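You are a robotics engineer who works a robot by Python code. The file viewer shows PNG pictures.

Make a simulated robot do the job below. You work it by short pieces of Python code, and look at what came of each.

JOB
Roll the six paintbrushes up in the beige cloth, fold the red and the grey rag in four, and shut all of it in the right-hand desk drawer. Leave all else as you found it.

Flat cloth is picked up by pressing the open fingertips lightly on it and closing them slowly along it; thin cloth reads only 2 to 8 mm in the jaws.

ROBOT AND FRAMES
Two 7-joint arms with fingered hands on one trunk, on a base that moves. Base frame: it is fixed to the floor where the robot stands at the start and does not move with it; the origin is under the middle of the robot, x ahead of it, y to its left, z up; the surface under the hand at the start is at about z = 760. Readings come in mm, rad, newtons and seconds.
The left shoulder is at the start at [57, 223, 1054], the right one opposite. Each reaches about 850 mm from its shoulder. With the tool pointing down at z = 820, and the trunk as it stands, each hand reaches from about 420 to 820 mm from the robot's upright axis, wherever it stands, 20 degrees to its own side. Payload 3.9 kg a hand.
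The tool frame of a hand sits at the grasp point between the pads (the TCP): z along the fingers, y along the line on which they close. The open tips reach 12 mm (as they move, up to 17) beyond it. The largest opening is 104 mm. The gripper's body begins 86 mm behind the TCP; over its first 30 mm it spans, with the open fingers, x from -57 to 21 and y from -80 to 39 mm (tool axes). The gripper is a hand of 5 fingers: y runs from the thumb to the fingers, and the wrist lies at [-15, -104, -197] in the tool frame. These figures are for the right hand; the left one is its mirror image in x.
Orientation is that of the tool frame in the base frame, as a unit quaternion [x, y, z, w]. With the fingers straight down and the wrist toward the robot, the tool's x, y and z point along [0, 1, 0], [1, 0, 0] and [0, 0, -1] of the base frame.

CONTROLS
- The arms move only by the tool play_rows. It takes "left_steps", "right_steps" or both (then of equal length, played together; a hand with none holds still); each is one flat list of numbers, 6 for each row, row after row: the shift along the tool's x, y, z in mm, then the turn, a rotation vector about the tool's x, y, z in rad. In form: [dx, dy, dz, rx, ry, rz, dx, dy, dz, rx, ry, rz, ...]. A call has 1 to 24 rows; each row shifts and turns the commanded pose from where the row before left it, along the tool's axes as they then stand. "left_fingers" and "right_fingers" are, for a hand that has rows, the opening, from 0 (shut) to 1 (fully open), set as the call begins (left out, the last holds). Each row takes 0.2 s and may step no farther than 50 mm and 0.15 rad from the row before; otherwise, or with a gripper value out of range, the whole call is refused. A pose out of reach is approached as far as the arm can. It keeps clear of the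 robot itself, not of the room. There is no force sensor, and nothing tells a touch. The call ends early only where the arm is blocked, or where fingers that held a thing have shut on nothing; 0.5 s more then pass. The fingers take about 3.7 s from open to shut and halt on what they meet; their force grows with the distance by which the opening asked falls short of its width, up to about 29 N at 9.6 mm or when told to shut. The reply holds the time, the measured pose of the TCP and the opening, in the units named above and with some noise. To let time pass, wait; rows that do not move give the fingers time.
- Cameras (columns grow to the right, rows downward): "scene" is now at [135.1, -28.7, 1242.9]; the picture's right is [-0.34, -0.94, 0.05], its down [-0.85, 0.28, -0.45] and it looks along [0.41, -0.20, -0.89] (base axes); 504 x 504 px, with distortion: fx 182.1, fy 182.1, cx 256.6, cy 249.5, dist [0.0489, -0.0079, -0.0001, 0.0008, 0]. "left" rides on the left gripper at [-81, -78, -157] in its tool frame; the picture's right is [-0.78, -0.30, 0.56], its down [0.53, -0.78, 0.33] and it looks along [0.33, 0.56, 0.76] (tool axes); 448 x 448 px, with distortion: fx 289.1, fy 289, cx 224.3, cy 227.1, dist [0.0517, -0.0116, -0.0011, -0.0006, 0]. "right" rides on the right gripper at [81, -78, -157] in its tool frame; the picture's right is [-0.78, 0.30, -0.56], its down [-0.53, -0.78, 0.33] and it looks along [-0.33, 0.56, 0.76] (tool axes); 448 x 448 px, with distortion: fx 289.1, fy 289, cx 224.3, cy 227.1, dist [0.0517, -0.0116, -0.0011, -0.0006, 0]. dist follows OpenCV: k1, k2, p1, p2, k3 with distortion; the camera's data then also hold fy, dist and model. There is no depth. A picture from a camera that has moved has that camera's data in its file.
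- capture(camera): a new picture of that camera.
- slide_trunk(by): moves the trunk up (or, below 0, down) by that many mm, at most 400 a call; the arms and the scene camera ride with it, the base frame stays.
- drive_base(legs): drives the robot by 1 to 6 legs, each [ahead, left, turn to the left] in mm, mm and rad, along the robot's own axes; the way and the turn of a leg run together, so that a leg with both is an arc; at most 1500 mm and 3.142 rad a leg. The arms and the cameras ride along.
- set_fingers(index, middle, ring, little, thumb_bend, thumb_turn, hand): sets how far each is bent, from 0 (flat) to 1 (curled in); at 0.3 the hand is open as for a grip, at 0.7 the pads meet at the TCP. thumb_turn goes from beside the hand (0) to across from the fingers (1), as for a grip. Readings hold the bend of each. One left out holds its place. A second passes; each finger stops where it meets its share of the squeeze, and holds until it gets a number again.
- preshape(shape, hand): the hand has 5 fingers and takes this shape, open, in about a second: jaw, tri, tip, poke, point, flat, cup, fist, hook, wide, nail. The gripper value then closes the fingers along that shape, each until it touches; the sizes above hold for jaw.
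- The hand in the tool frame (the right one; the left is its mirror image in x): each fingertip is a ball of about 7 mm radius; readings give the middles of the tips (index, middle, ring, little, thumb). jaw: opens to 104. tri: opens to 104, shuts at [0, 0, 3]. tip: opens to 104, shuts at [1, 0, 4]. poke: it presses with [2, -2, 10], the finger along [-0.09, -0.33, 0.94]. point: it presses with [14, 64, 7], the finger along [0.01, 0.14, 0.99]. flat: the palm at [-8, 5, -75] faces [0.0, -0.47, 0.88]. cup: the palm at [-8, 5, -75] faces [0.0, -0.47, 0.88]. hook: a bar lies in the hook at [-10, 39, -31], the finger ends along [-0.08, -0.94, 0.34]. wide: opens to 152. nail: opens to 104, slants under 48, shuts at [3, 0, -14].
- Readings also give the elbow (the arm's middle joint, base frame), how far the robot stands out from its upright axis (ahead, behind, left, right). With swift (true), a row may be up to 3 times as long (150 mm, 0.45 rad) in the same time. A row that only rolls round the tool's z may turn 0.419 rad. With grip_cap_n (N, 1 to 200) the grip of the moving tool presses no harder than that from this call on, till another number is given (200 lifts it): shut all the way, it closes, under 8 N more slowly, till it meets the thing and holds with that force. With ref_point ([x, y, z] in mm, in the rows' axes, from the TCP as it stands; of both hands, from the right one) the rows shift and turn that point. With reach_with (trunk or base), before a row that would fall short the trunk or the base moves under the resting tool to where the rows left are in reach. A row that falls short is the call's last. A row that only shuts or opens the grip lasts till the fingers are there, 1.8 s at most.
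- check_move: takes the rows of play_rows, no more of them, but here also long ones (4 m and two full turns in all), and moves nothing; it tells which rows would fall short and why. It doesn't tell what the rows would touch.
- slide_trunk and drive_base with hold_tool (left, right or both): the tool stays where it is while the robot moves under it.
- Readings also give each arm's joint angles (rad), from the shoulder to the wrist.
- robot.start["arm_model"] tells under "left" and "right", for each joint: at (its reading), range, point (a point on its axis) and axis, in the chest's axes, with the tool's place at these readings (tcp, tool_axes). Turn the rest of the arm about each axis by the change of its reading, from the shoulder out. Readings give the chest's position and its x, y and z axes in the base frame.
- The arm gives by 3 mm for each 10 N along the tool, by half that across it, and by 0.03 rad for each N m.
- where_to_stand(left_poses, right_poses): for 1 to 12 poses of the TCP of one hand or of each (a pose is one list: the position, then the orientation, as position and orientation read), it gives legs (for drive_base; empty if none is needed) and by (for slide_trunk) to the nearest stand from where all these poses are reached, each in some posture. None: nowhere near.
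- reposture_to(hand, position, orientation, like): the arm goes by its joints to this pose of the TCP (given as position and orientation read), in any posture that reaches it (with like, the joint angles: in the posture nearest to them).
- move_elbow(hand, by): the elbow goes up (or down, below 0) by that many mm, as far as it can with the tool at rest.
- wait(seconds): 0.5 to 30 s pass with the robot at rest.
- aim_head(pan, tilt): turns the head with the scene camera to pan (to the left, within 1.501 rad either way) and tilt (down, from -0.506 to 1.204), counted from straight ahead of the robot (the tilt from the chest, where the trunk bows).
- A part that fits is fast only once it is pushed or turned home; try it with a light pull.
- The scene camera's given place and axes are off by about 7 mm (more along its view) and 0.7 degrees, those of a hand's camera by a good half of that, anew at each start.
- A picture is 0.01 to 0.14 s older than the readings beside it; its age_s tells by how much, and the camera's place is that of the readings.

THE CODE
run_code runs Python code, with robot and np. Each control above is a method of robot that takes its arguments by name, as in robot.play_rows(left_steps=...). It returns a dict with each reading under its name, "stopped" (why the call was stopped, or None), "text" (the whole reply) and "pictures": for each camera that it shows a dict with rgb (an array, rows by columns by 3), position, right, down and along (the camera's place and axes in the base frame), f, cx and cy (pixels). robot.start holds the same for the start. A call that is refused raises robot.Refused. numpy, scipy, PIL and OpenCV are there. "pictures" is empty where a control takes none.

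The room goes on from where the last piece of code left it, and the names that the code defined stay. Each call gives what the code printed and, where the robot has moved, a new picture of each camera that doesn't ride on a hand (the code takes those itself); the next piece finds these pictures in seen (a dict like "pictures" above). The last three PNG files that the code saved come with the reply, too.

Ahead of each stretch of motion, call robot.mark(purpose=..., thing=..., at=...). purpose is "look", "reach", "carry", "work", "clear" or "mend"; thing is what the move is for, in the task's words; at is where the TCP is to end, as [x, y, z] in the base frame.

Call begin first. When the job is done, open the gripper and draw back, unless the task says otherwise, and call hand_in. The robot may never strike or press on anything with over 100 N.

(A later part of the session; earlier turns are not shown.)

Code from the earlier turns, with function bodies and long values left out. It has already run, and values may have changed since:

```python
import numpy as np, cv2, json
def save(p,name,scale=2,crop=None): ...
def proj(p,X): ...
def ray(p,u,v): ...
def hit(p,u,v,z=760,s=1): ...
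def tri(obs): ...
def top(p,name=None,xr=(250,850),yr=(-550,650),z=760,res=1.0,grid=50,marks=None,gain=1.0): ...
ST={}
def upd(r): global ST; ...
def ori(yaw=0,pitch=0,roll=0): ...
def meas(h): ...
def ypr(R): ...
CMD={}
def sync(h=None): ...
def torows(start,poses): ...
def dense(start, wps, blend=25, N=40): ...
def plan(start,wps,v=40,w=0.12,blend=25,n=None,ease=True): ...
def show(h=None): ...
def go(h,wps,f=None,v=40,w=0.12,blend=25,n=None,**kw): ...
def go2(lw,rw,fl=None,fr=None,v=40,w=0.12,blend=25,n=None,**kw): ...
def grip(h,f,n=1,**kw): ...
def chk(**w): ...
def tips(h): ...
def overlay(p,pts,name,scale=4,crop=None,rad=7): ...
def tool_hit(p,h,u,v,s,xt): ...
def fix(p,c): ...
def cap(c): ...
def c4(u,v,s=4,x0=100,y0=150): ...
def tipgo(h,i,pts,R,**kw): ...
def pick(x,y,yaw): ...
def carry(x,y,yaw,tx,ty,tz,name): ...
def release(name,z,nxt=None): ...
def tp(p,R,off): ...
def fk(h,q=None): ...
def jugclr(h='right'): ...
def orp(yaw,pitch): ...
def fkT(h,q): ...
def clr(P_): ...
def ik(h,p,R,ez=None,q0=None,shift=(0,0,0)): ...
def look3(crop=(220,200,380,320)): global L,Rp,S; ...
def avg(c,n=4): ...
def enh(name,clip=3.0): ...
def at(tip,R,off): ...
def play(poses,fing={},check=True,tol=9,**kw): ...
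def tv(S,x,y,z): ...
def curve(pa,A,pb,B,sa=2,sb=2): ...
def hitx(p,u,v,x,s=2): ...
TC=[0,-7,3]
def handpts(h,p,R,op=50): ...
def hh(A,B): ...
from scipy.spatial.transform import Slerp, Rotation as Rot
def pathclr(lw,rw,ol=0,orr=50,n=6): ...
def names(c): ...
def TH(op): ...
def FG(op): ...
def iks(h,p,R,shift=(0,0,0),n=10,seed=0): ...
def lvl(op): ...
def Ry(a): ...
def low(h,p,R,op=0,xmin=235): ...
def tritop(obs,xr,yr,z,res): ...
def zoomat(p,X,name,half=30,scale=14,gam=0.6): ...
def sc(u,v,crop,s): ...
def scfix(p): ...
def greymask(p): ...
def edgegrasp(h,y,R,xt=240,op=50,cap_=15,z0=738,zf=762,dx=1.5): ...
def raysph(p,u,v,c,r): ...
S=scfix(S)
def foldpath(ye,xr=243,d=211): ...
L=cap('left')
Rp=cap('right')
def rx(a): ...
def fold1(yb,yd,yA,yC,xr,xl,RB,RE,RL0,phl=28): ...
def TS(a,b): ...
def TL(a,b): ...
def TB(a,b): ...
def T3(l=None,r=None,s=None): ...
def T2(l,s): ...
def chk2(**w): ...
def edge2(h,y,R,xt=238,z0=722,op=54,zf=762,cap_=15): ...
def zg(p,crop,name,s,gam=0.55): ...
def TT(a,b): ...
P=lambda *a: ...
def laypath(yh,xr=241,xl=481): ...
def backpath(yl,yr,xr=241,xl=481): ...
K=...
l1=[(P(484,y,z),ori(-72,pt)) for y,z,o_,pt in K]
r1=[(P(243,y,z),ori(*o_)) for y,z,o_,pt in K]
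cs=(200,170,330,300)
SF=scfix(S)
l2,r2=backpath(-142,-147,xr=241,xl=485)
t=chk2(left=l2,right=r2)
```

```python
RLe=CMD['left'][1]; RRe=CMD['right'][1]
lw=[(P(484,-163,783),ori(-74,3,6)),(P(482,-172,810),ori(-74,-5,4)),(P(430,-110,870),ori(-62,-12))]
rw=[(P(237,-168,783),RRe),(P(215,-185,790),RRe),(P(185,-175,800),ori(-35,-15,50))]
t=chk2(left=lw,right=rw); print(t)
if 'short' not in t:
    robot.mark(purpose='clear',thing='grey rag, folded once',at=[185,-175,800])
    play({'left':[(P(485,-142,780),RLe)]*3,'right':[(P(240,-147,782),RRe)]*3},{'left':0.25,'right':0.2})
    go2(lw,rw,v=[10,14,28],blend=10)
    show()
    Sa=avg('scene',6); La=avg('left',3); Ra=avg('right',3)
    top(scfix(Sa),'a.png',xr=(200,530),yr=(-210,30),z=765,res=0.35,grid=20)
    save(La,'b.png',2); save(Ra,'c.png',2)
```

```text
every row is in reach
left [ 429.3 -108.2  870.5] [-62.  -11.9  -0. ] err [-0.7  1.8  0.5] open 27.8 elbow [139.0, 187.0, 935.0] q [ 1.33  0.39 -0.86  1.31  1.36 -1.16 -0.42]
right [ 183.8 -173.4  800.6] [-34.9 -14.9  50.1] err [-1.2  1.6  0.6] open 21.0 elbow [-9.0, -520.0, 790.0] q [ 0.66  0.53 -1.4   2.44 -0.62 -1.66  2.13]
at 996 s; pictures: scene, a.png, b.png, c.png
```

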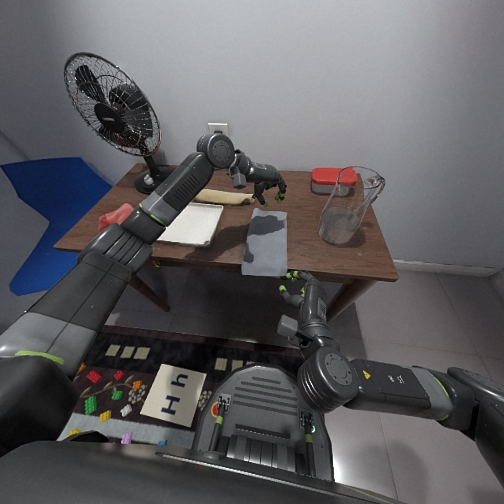

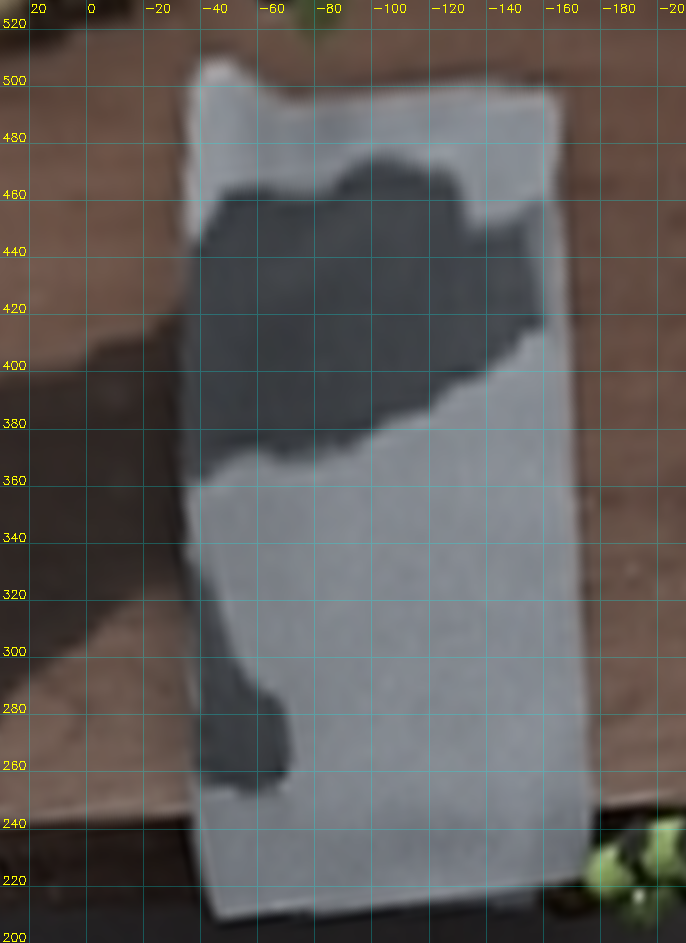

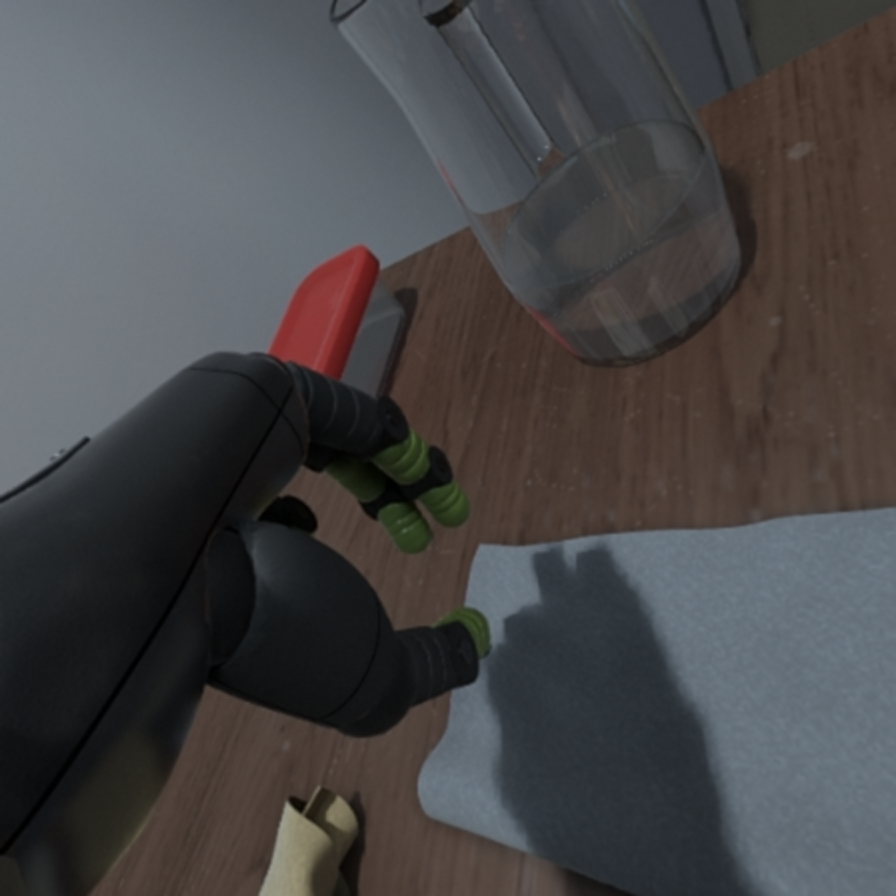

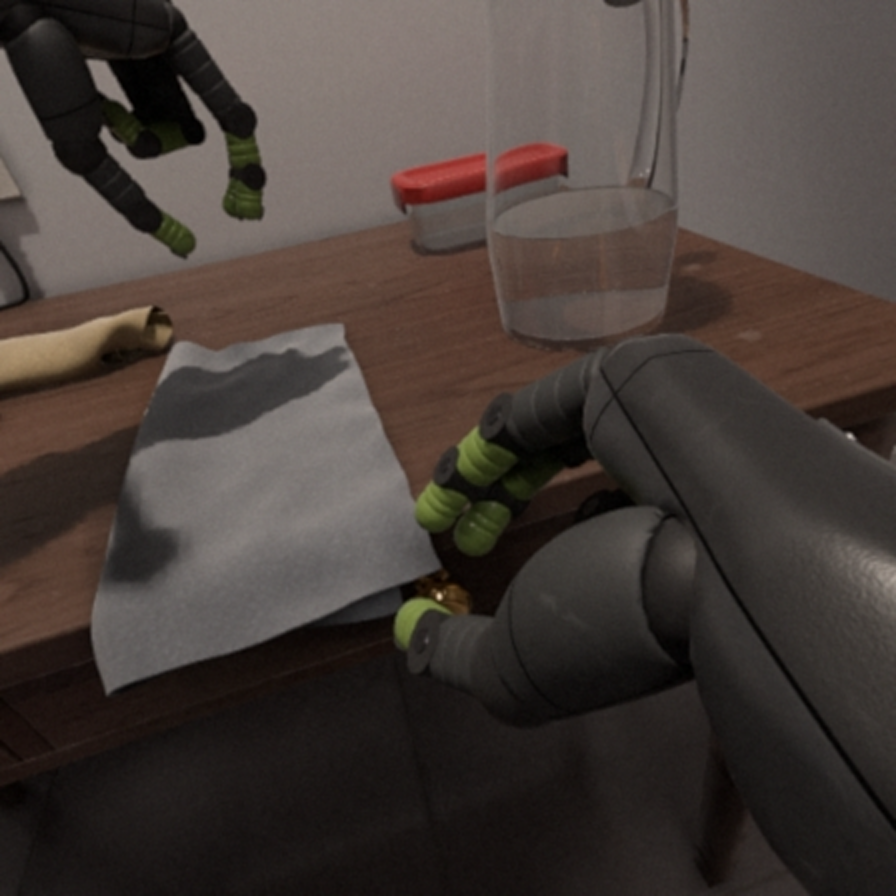

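```python
def ry(a): return Rot.from_euler('y',a,degrees=True)
GL=ori(-46,-63); GR=ori(10,-63)
def dirv(y): return P(np.cos(np.radians(y)),np.sin(np.radians(y)),0)
yL,yR=-57,-145
preL=at(P(239,yL,718)-34*dirv(-46),GL,TH(54)); preR=at(P(239,yR,718)-34*dirv(10),GR,TH(54))
gL=at([240,yL,762],GL,TC); gR=at([240,yR,762],GR,TC)
def fold2(K,GL,GR,yL,yR):
    return ([at([x,yL,z],ry(t)*GL,TC) for x,z,t in K],[at([x,yR,z],ry(t)*GR,TC) for x,z,t in K])
K1=[(238,800,8),(230,865,28),(222,922,48)]
K2=[(245,897,55),(288,878,62),(322,846,67),(341,810,70),(349,781,72)]
fl,fr=fold2(K1+K2,GL,GR,yL,yR)
al=[(P(290,-20,860),ori(-52,-35)),(P(205,-22,800),ori(-47,-56)),preL]; ar=[(P(180,-170,795),ori(-15,-35,28)),(P(185,-160,775),ori(5,-57,5)),preR]
ul=[at([239,yL,720],GL,TH(54)),at([239,yL,752],GL,TH(54))]; ur=[at([239,yR,720],GR,TH(54)),at([239,yR,752],GR,TH(54))]
print(chk2(left=al+ul+[gL]+fl,right=ar+ur+[gR]+fr))
c=pathclr(al+ul+[gL],ar+ur+[gR],54,54); print(min(c),c[-15:])
for a,b in zip(fl,fr):
    q,e,P_=ik('right',*b,q0=np.array([1.3,.5,-1.6,2,0.3,-1.4,1.3])); print(hh(handpts('left',*a,0),handpts('right',*b,0))[0],hh(handpts('left',*a,25),handpts('right',*b,25))[0],round(e),clr(P_),P_[5].round(),low('left',*a,25),low('right',*b,25))
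```

```text
every row is in reach
38 [61, 55, 49, 43, 38, 38, 38, 38, 38, 38, 40, 42, 44, 46, 48]
56 54 0 232 [  24. -198.  834.] 812.4 814.1
56 54 0 201 [  41. -198.  970.] 865.5 871.0
56 54 0 173 [  80. -198. 1086.] 909.6 918.4
56 54 0 164 [ 124. -198. 1077.] 880.2 889.9
56 54 0 136 [ 190. -198. 1071.] 856.9 867.3
56 54 0 94 [ 241. -198. 1047.] 822.0 832.8
56 54 0 73 [ 271. -198. 1015.] 784.3 795.4
56 54 0 63 [ 286. -198.  988.] 754.2 765.4
at 996 s; pictures: scene
```

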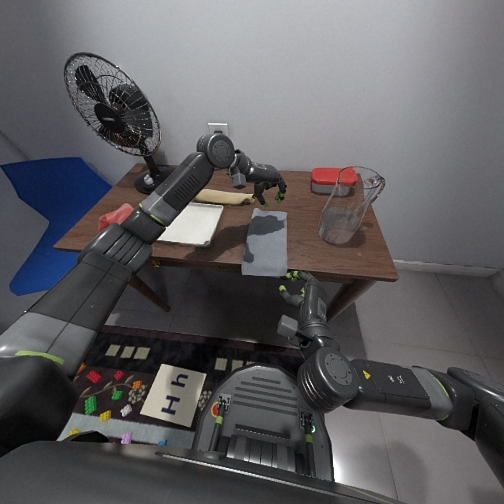

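```python
print(min(pathclr(al,ar,54,54)))
robot.mark(purpose='reach',thing='near corners of the grey rag strip',at=[float(v) for v in preR[0].round()])
go2(al,ar,fl=0.53,fr=0.53,v=34,blend=20)
show(); print(tips('left')[4],tips('right')[4])
Lc=avg('left',4); Rc=avg('right',4)
save(Lc,'a.png',4,(150,130,410,390)); enh('a.png'); save(Rc,'b.png',4,(40,130,300,390)); enh('b.png')
```

```text
67
left [223.7 -38.8 750.6] [-46.5 -62.8   0.4] err [-0.5  2.9  0.9] open 54.2 elbow [-101.0, 344.0, 864.0] q [ 0.38  1.01 -1.01  1.96  0.92  0.54 -0.2 ]
right [ 217.3 -147.3  750.1] [  9.9 -62.9   0.3] err [-0.8  1.4  0.4] open 53.1 elbow [38.0, -495.0, 808.0] q [ 0.85  0.45 -1.82  1.98 -1.19 -1.59  1.74]
[214.3 -30.2 718. ] [ 204.2 -149.2  718.2]
at 999 s; pictures: scene, a.png, b.png
```

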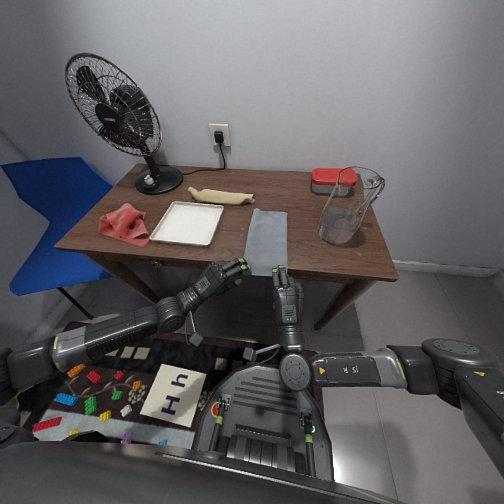

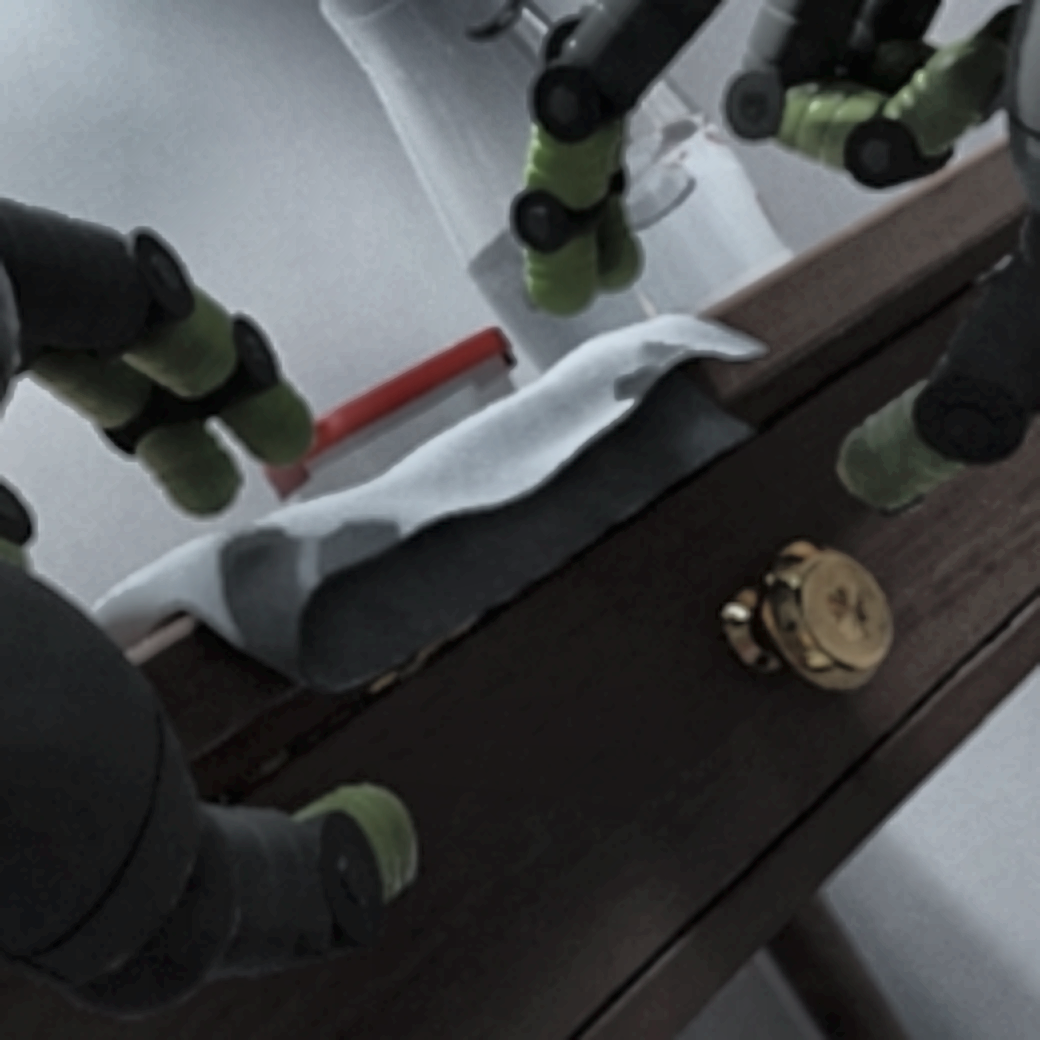

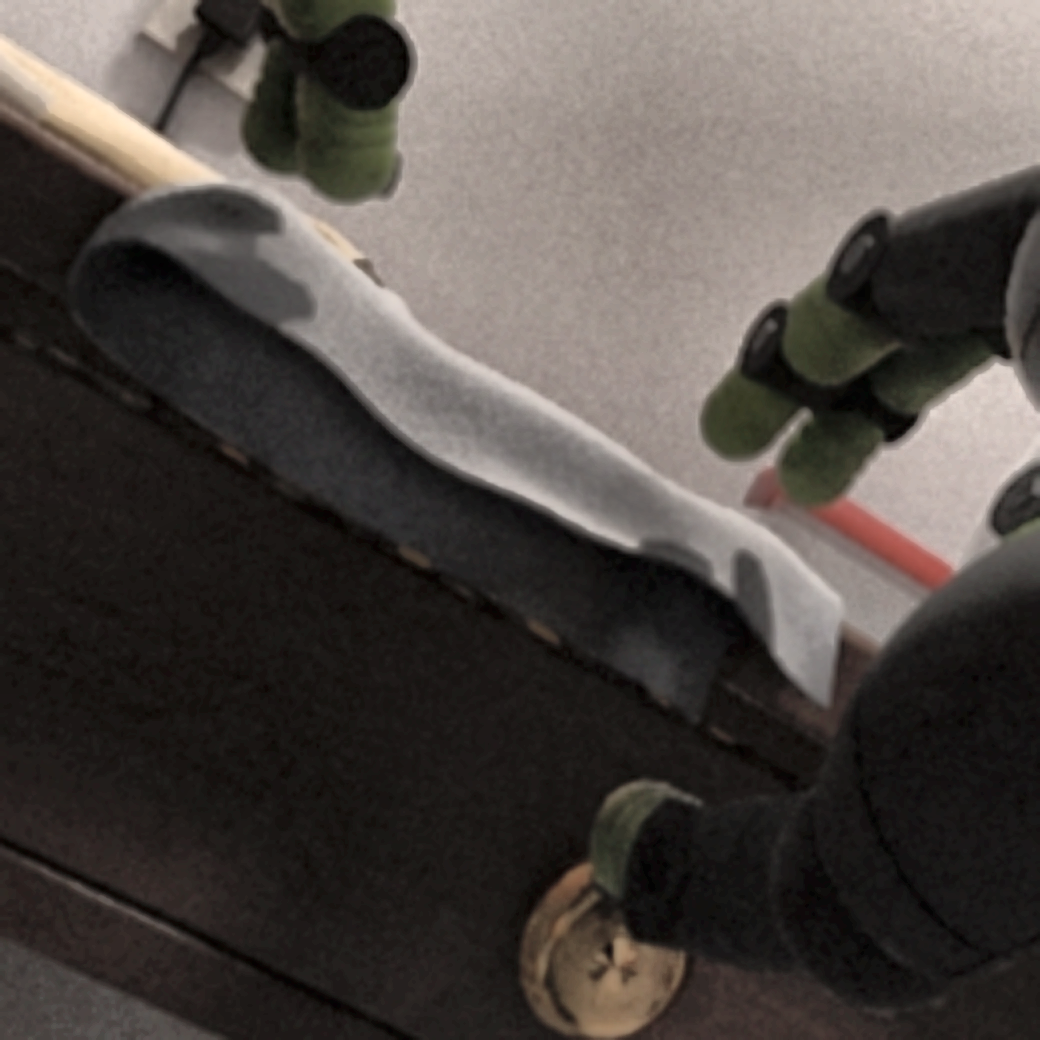

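```python
cl=(150,130,410,390); cr=(40,130,300,390)
def TT(a,b): X,e=tri([(Lc,*sc(*a,cl,4),1),(Rc,*sc(*b,cr,4),1)]); return X.round(1),np.round(e,1)
print('low corner',TT((752,432),(697,724)),'\ntop corner',TT((765,352),(828,706)),'\nloop bottom',TT((335,692),(85,335)),'\nloop top',TT((330,578),(130,242)))
for pb in [(200,432),(400,560),(600,665)]:
    best=min((TT((u,692+(u-335)*(432-692)/(752-335)),pb) for u in range(335,753,6)),key=lambda t:t[1][0]); print(pb,best)
print('knob face',TT((845,605),(615,958)))
ul=[at([240,yL,716],GL,TH(54)),at([240,yL,752],GL,TH(54))]; ur=[at([240,yR,716],GR,TH(54)),at([240,yR,752],GR,TH(54))]
print(chk2(left=ul+[gL]+fl,right=ur+[gR]+fr))
```

```text
low corner (array([ 235.8, -155.4,  732.9]), array([0.1, 0.1])) 
top corner (array([ 241.2, -177. ,  746.2]), array([1., 1.])) 
loop bottom (array([223.1, -40. , 738.2]), array([0.7, 0.7])) 
loop top (array([206.5, -42.6, 753.8]), array([0.4, 0.4]))
(200, 432) (array([178.7, -69.3, 740. ]), array([0., 0.]))
(400, 560) (array([176.6, -96.5, 739.1]), array([0.2, 0.2]))
(600, 665) (array([ 237.8, -135.4,  733.2]), array([0., 0.]))
knob face (array([ 260.1, -171.7,  685.9]), array([0.6, 0.6]))
every row is in reach
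at 999 s; pictures: scene
```

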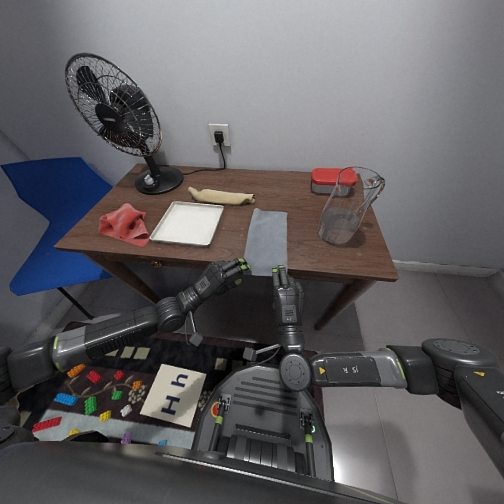

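```python
GL=ori(-46,-68); GR=ori(10,-70)
tl=[(244,714),(244,722),(237,733),(233,745),(234,753)]; tr=[(250,713),(250,721),(241,732),(237,744),(240,753)]
ul=[at([x,yL,z],GL,TH(54)) for x,z in tl]; ur=[at([x,yR,z],GR,TH(54)) for x,z in tr]
t=chk2(left=ul,right=ur); print(t,min(pathclr(ul,ur,54,54)))
if 'short' not in t:
    go2(ul,ur,v=[11,6,6,6,6],blend=3)
    show(); print(tips('left')[4],tips('right')[4])
    Lc=avg('left',4); Rc=avg('right',4)
    save(Lc,'a.png',4,(150,150,410,410)); enh('a.png'); save(Rc,'b.png',4,(40,150,300,410)); enh('b.png')
```

```text
every row is in reach 43
left [240.4 -62.1 785.6] [-46.3 -67.8   0.2] err [-0.5  2.1 -0. ] open 54.2 elbow [-90.0, 329.0, 847.0] q [ 0.4   0.93 -0.97  1.98  0.92  0.51 -0.22]
right [ 248.  -141.9  786.3] [ 10.  -69.8   0.2] err [-0.7  1.6  0.3] open 53.1 elbow [53.0, -491.0, 818.0] q [ 0.91  0.44 -1.78  1.95 -1.23 -1.56  1.75]
[233.  -55.6 752. ] [ 238.7 -143.1  753.1]
at 1002 s; pictures: scene, a.png, b.png
```

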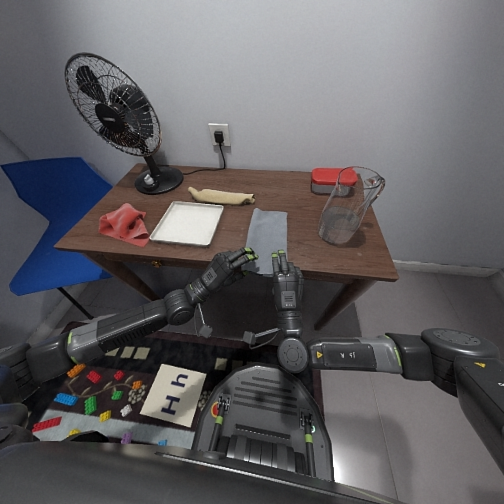

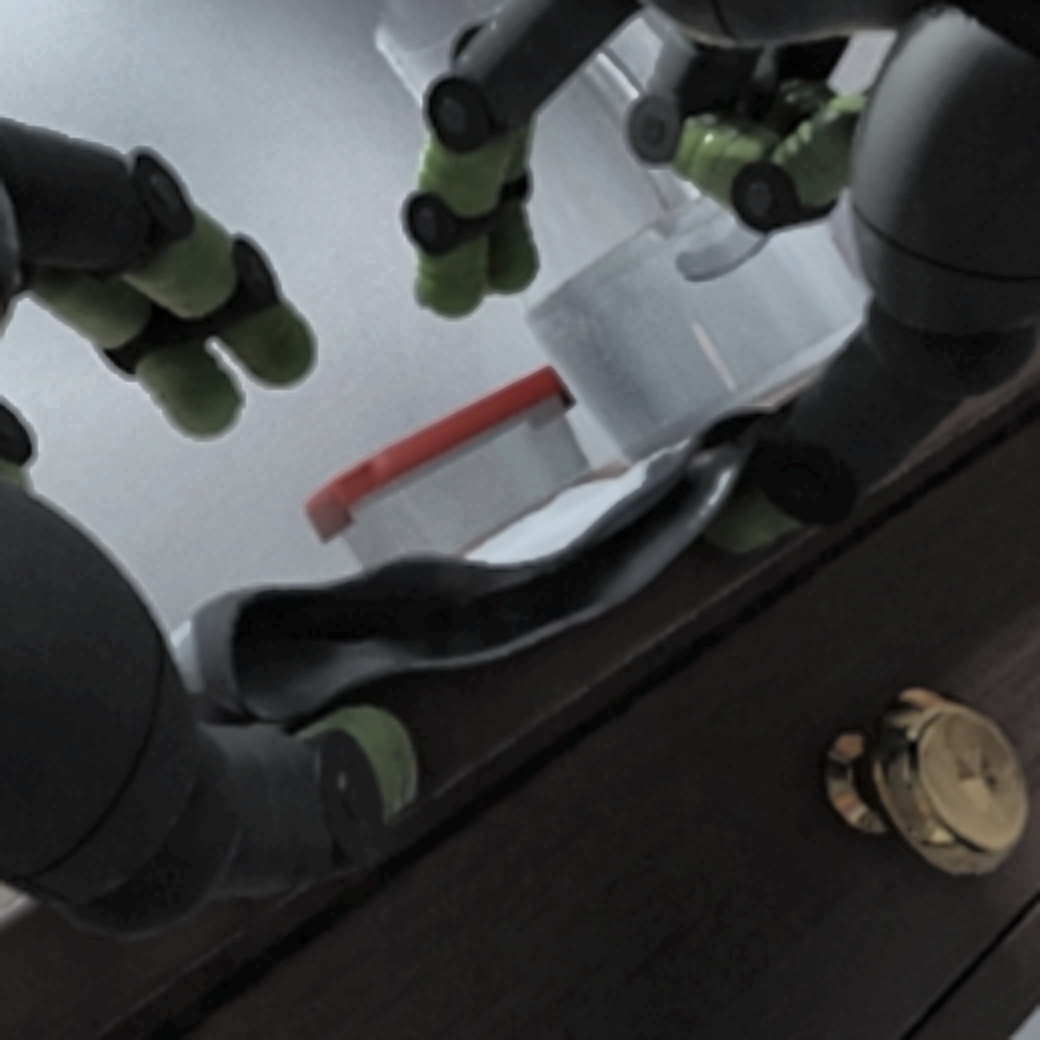

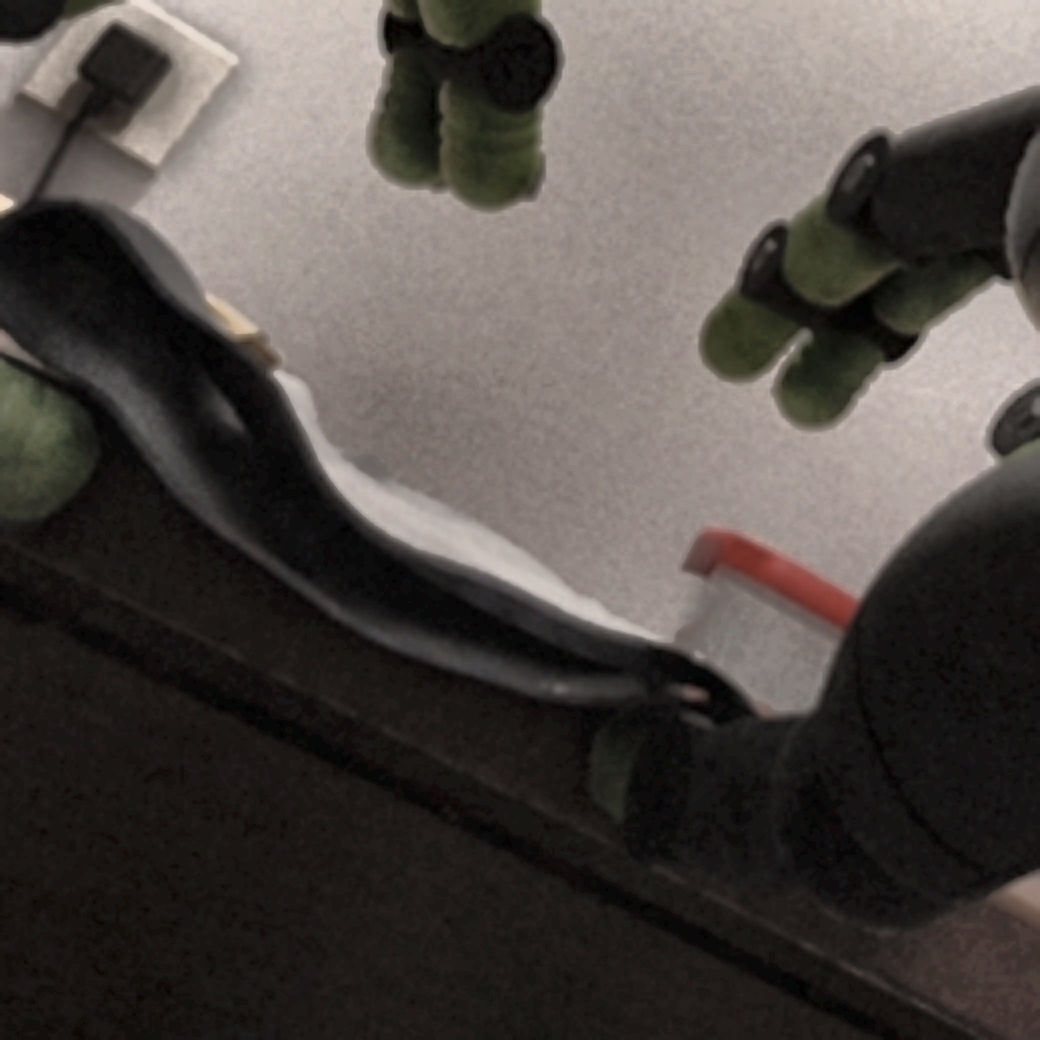

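```python
pl0,pr0=CMD['left'][0],CMD['right'][0]; pl1=at([236,yL-1,762],GL,TC)[0]; pr1=at([241.5,yR,762],GR,TC)[0]; n=8
play({'left':[(pl0+(pl1-pl0)*min(1,(i+1)/n),GL) for i in range(n+3)],'right':[(pr0+(pr1-pr0)*min(1,(i+1)/n),GR) for i in range(n+3)]},{'left':0,'right':0},grip_cap_n=15)
show()
for h in ('left','right'):
    T=tips(h); print(h,T[[0,1,4]].tolist(),np.linalg.norm(T[:2]-T[4],axis=1))
Lc=avg('left',4); Rc=avg('right',4)
save(Lc,'a.png',4,(150,150,410,410)); enh('a.png'); save(Rc,'b.png',4,(20,130,280,390)); enh('b.png')
```

```text
left [235.4 -55.6 770.3] [-46.5 -67.8   0.4] err [-0.5  2.3  0.7] open 0.0 elbow [-93.0, 331.0, 848.0] q [ 0.39  0.94 -1.    1.94  0.88  0.57 -0.19]
right [ 240.3 -143.7  770.1] [  9.9 -69.9   0.1] err [-0.8  1.4  0.5] open 0.0 elbow [49.0, -490.0, 813.0] q [ 0.89  0.43 -1.81  1.92 -1.26 -1.58  1.78]
left [[232.5, -64.4, 770.3], [246.1, -54.2, 769.3], [235.7, -54.5, 758.0]] [16.11024519 15.36033854]
right [[243.6, -134.0, 770.8], [249.0, -149.5, 772.3], [241.8, -143.2, 759.8]] [14.45268141 15.74102919]
at 1005 s; pictures: scene, a.png, b.png
```

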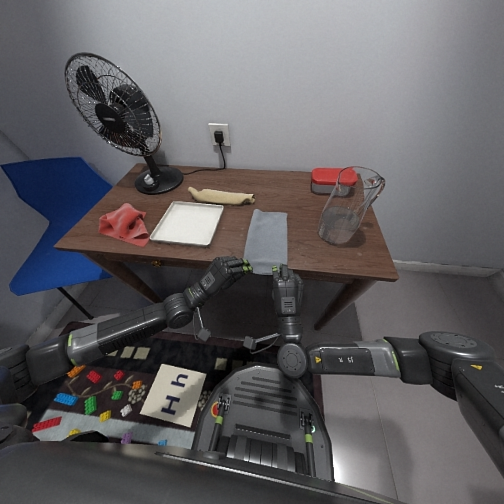

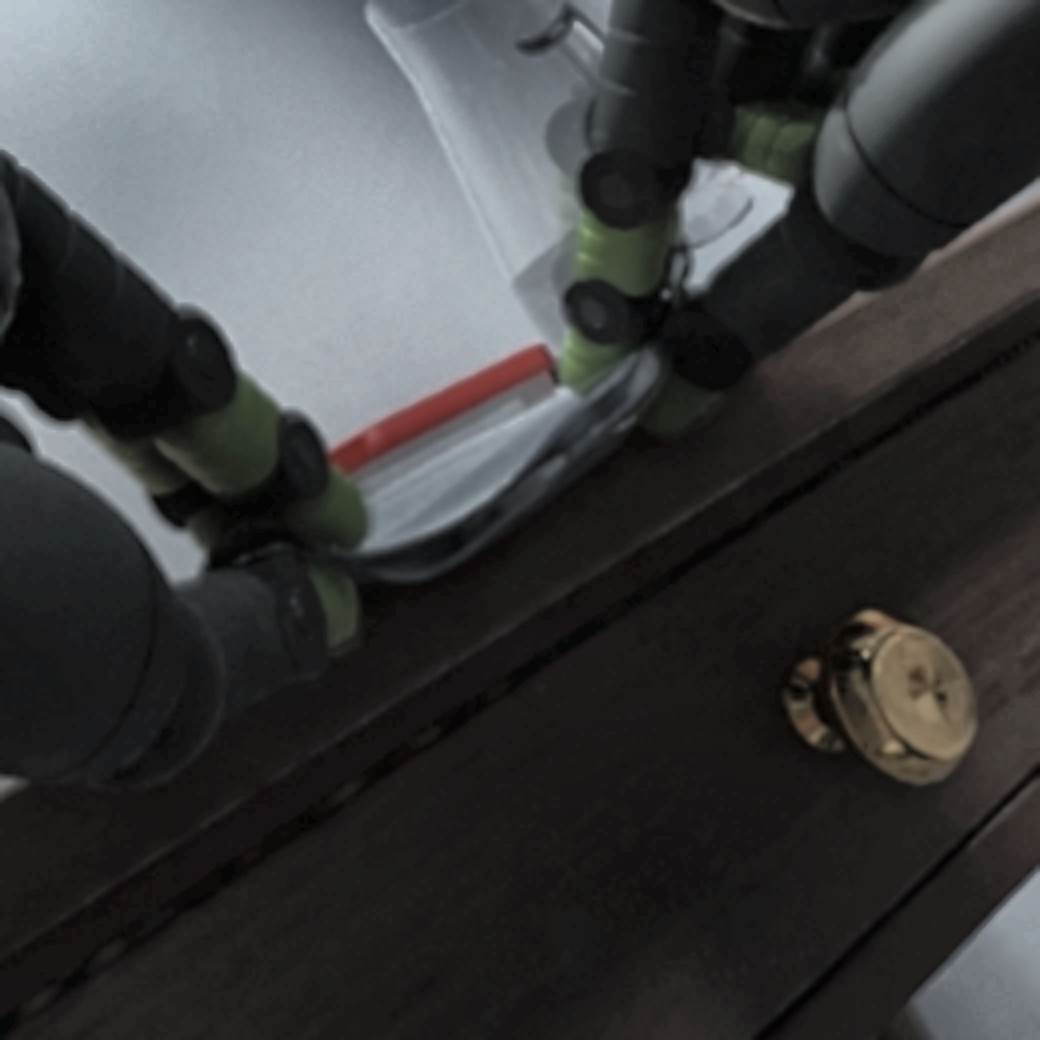

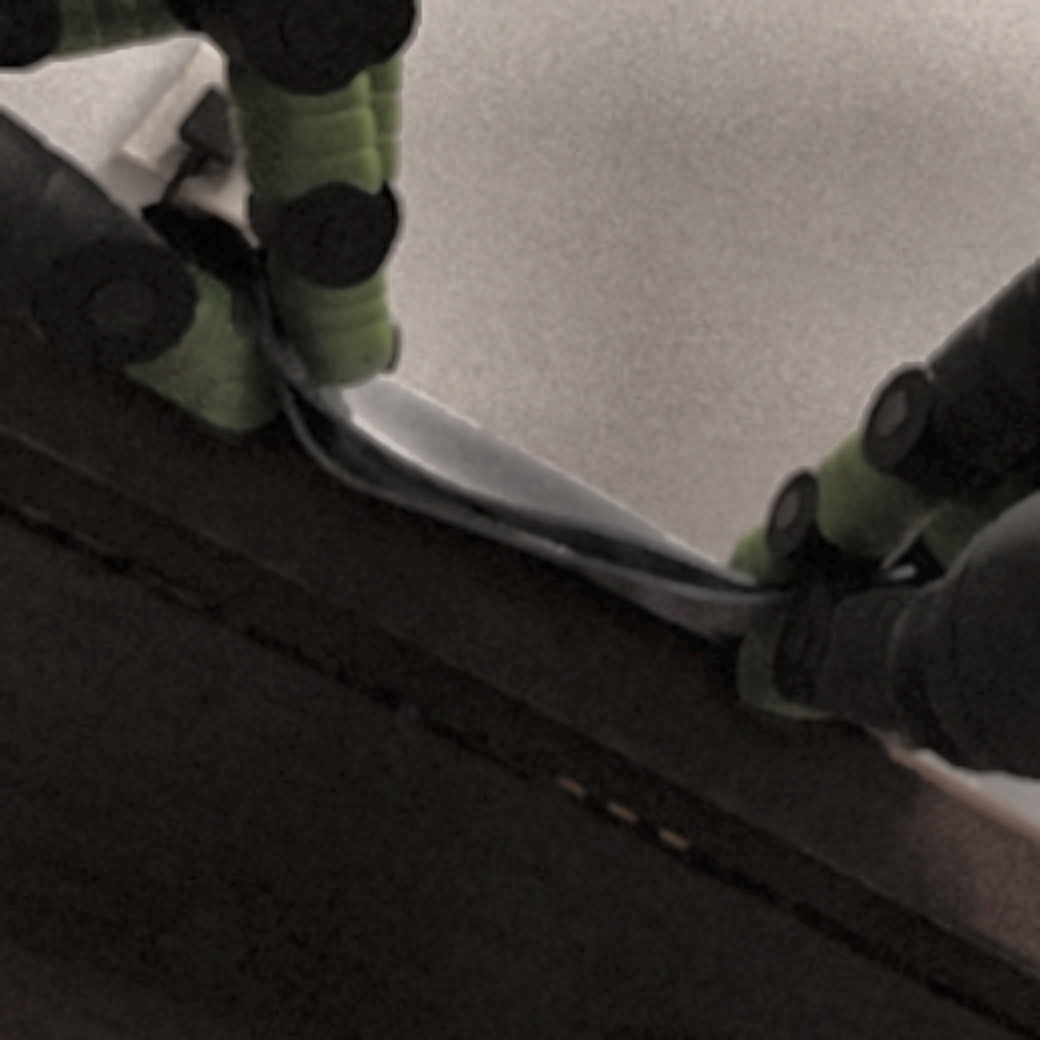

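```python
yL=-58
K1=[(238,800,10),(230,865,34),(222,925,55)]
K2=[(245,900,61),(288,880,68),(322,848,73),(341,812,77),(349,784,79)]
fl,fr=fold2(K1+K2,GL,GR,yL,yR)
fl=[(p+d,R) for (p,R),d in zip(fl,[P(-5,0,1),P(-3,0,3),P(-2,0,4)]+[P(0,0,4)]*5)]
t=chk2(left=fl,right=fr); print(t)
if 'short' not in t:
    robot.mark(purpose='work',thing='second fold of the grey rag',at=[222,-145,930])
    go2(fl[:3],fr[:3],v=14,blend=20)
    show()
    for h in ('left','right'):
        T=tips(h); print(h,np.linalg.norm(T[:2]-T[4],axis=1))
    look3((200,170,340,310))
```

```text
every row is in reach
left [225.9 -56.5 934.5] [-16.4 -18.6 -38.3] err [-0.3  1.4  1. ] open 0.0 elbow [-15.0, 261.0, 810.0] q [ 0.62  0.61 -0.18  2.37  1.08 -1.28  0.73]
right [ 227.6 -143.9  929.5] [  3.9 -15.2   8.4] err [-0.4  1.2 -0.2] open 0.0 elbow [146.0, -444.0, 920.0] q [ 1.31  0.28 -1.03  2.33  0.46 -2.    1.33]
left [12.24826518 13.26122166]
right [14.56331006 14.60479373]
at 1009 s; pictures: scene, a.png, b.png, c.png
```

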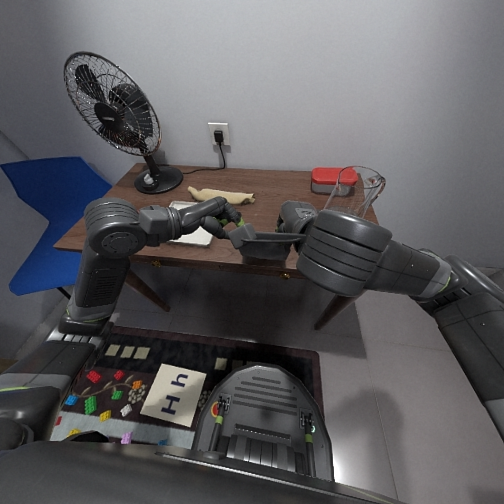

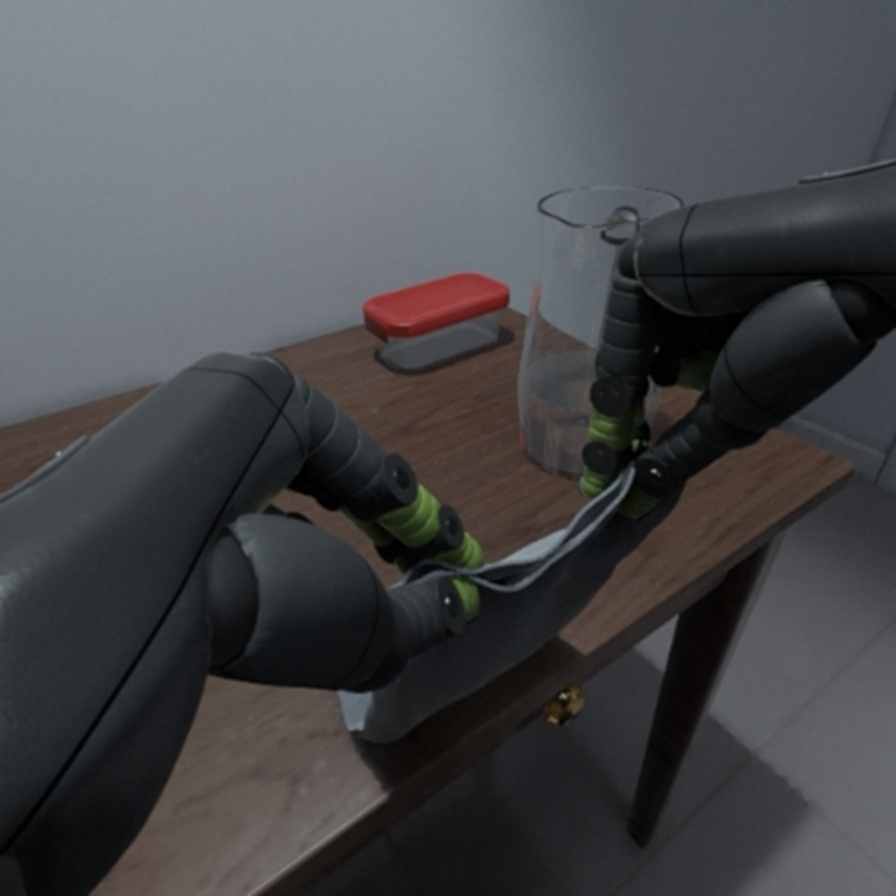

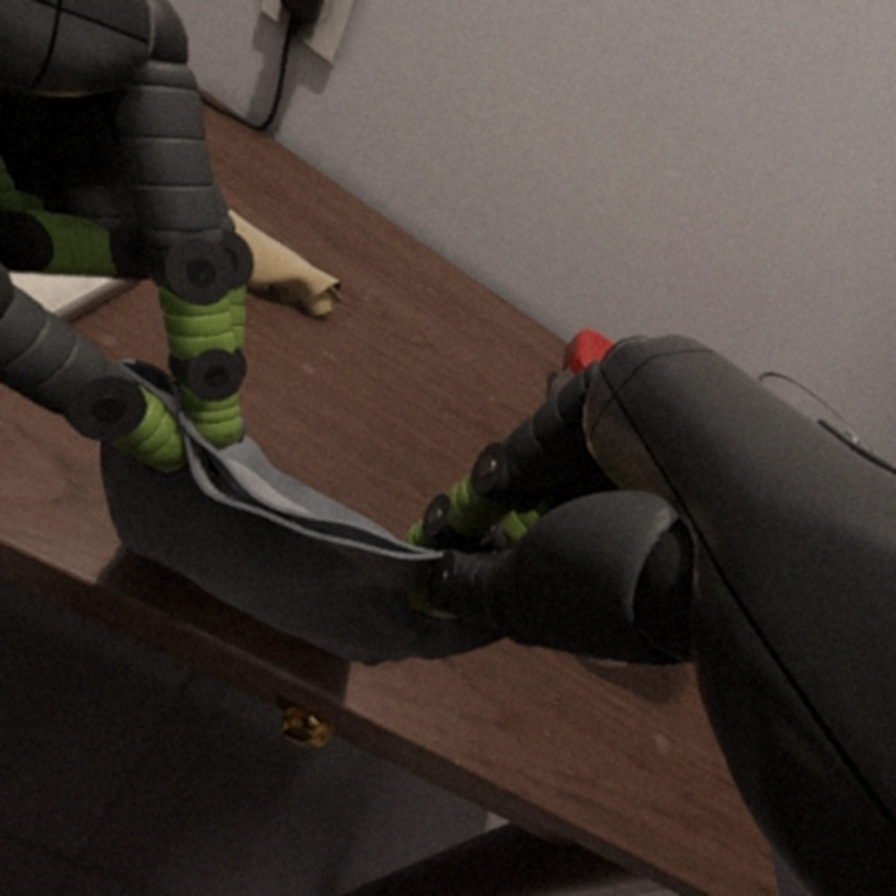

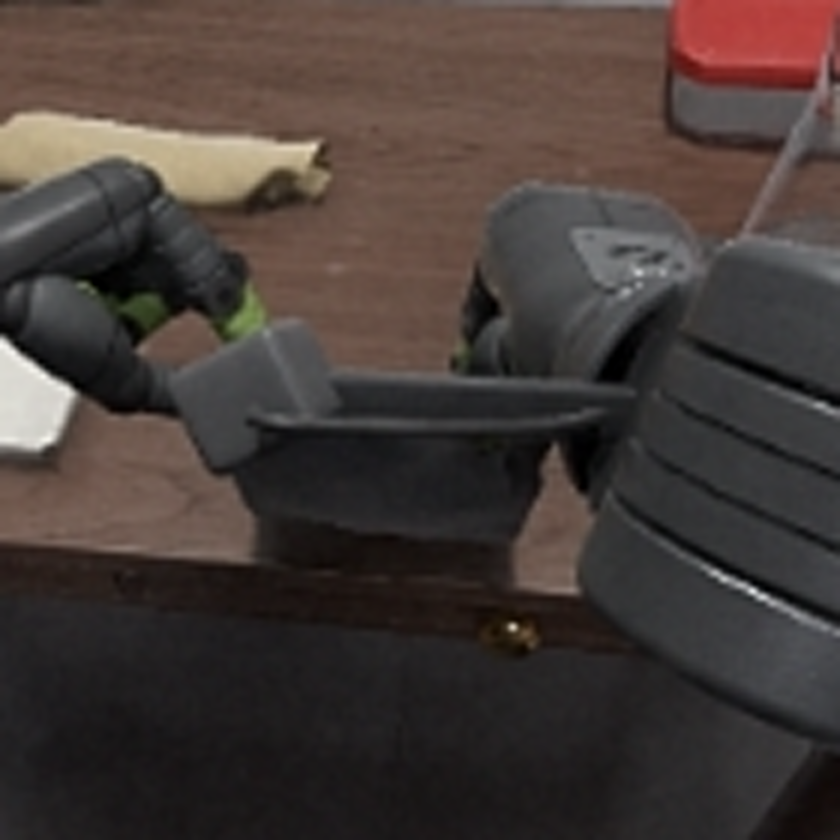

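```python
print([hit(Rp,245,437,z,2).round() for z in (762,772,782)],[hit(L,350,733,z,2).round() for z in (762,772,782)],[hit(Rp,375,663,z,2).round() for z in (762,772,782)])
robot.mark(purpose='work',thing='second fold of the grey rag',at=[322,-145,852])
go2(fl[3:6],fr[3:6],v=12,blend=15)
show()
for h in ('left','right'):
    T=tips(h); print(h,np.linalg.norm(T[:2]-T[4],axis=1))
look3((200,170,340,310))
```

```text
[array([384., -37., 762.]), array([375., -39., 772.]), array([366., -41., 782.])] [array([296., -29., 762.]), array([290., -27., 772.]), array([284., -26., 782.])] [array([ 284., -178.,  762.]), array([ 278., -175.,  772.]), array([ 273., -173.,  782.])]
left [328.3 -56.8 855.2] [-15.9  -1.5 -43.5] err [-0.9  1.1  0.9] open 0.0 elbow [33.0, 227.0, 819.0] q [ 0.78  0.5  -0.34  1.82  1.17 -1.3   0.57]
right [ 328.4 -142.6  850.3] [3.7 2.5 9.6] err [-0.7  2.5 -0.3] open 0.0 elbow [142.0, -460.0, 924.0] q [ 1.31  0.33 -1.06  1.82  0.72 -1.62  1.17]
left [12.28901949 13.25971342]
right [14.53753762 14.56948867]
at 1013 s; pictures: scene, a.png, b.png, c.png
```

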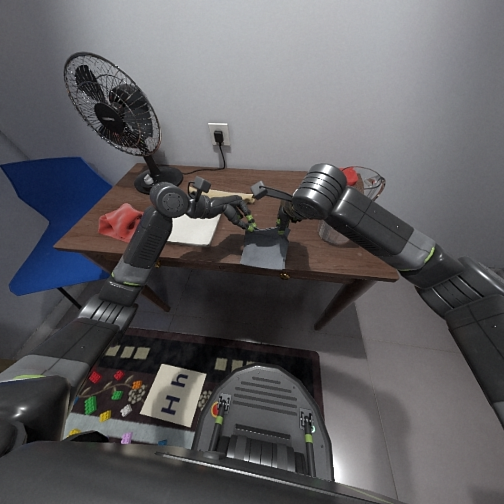

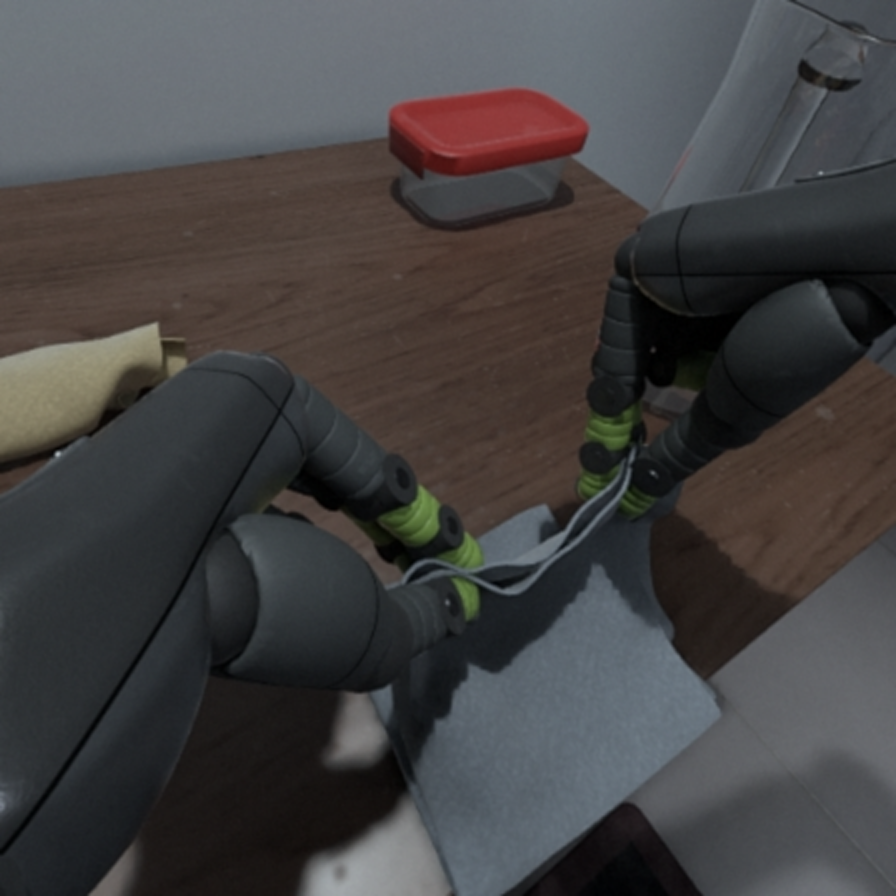

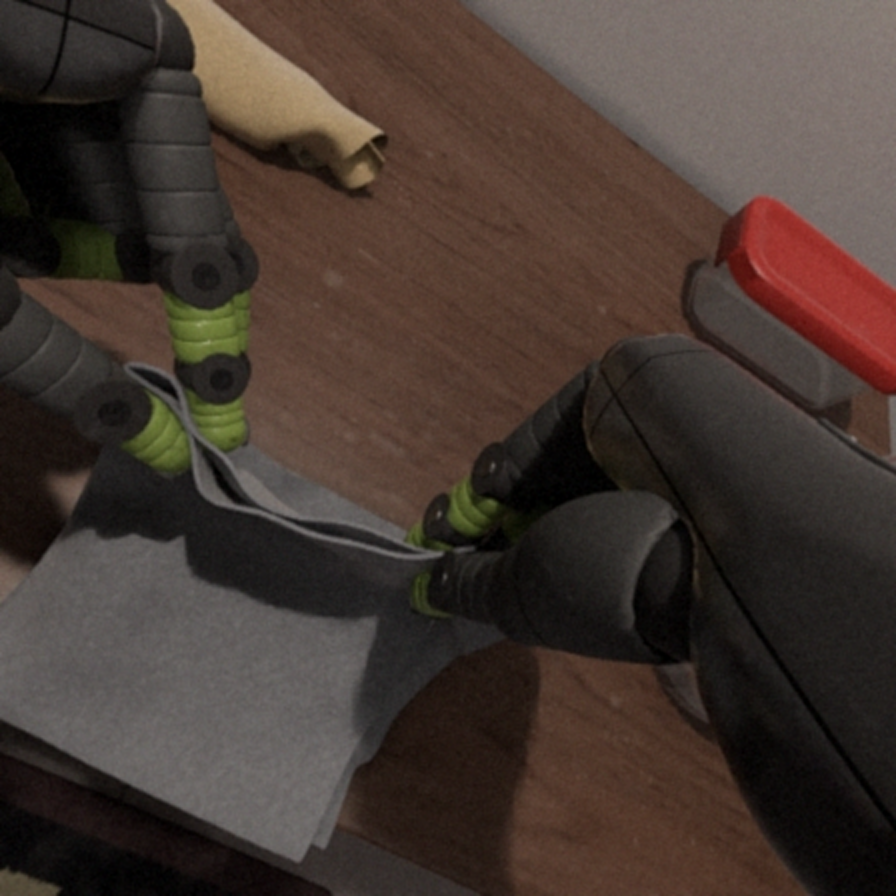

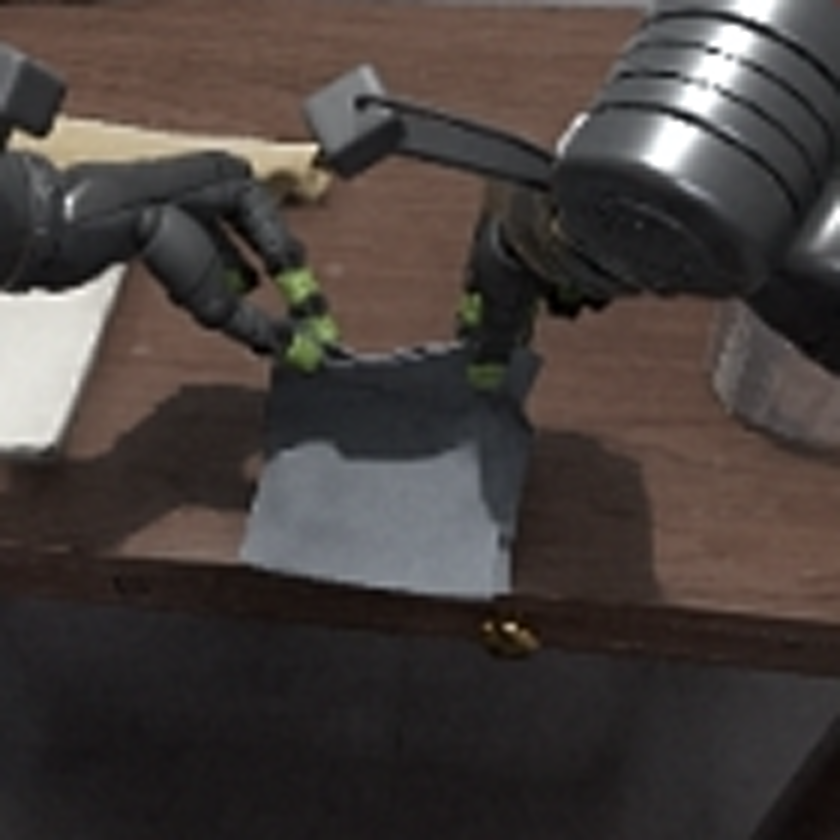

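```python
print('far hem R',[hit(Rp,u,v,764,2).round(1).tolist() for u,v in [(250,445),(320,485),(400,530)]])
print('far hem L',[hit(L,u,v,764,2).round(1).tolist() for u,v in [(547,504),(485,535)]])
print('fold end',*[np.round(v,1) for v in tri([(L,720,713,2),(Rp,300,861,2)])])
for h,(p,R) in (('left',fl[-1]),('right',fr[-1])):
    T=p+R.apply(np.array(ST[h+'_fingertips'])); print(h,T.round().tolist())
```

```text
far hem R [[370.0, -58.0, 764.0], [370.5, -94.4, 764.0], [371.5, -138.3, 764.0]]
far hem L [[370.2, -167.0, 764.0], [370.8, -124.1, 764.0]]
fold end [ 242.6 -157.9  773.6] [1.7 1.7]
left [[356.0, -65.0, 792.0], [358.0, -56.0, 780.0], [372.0, 3.0, 818.0], [373.0, 18.0, 813.0], [347.0, -58.0, 788.0]]
right [[359.0, -136.0, 782.0], [357.0, -157.0, 780.0], [362.0, -181.0, 846.0], [364.0, -193.0, 848.0], [349.0, -146.0, 781.0]]
at 1013 s; pictures: none, as the robot has not moved
```

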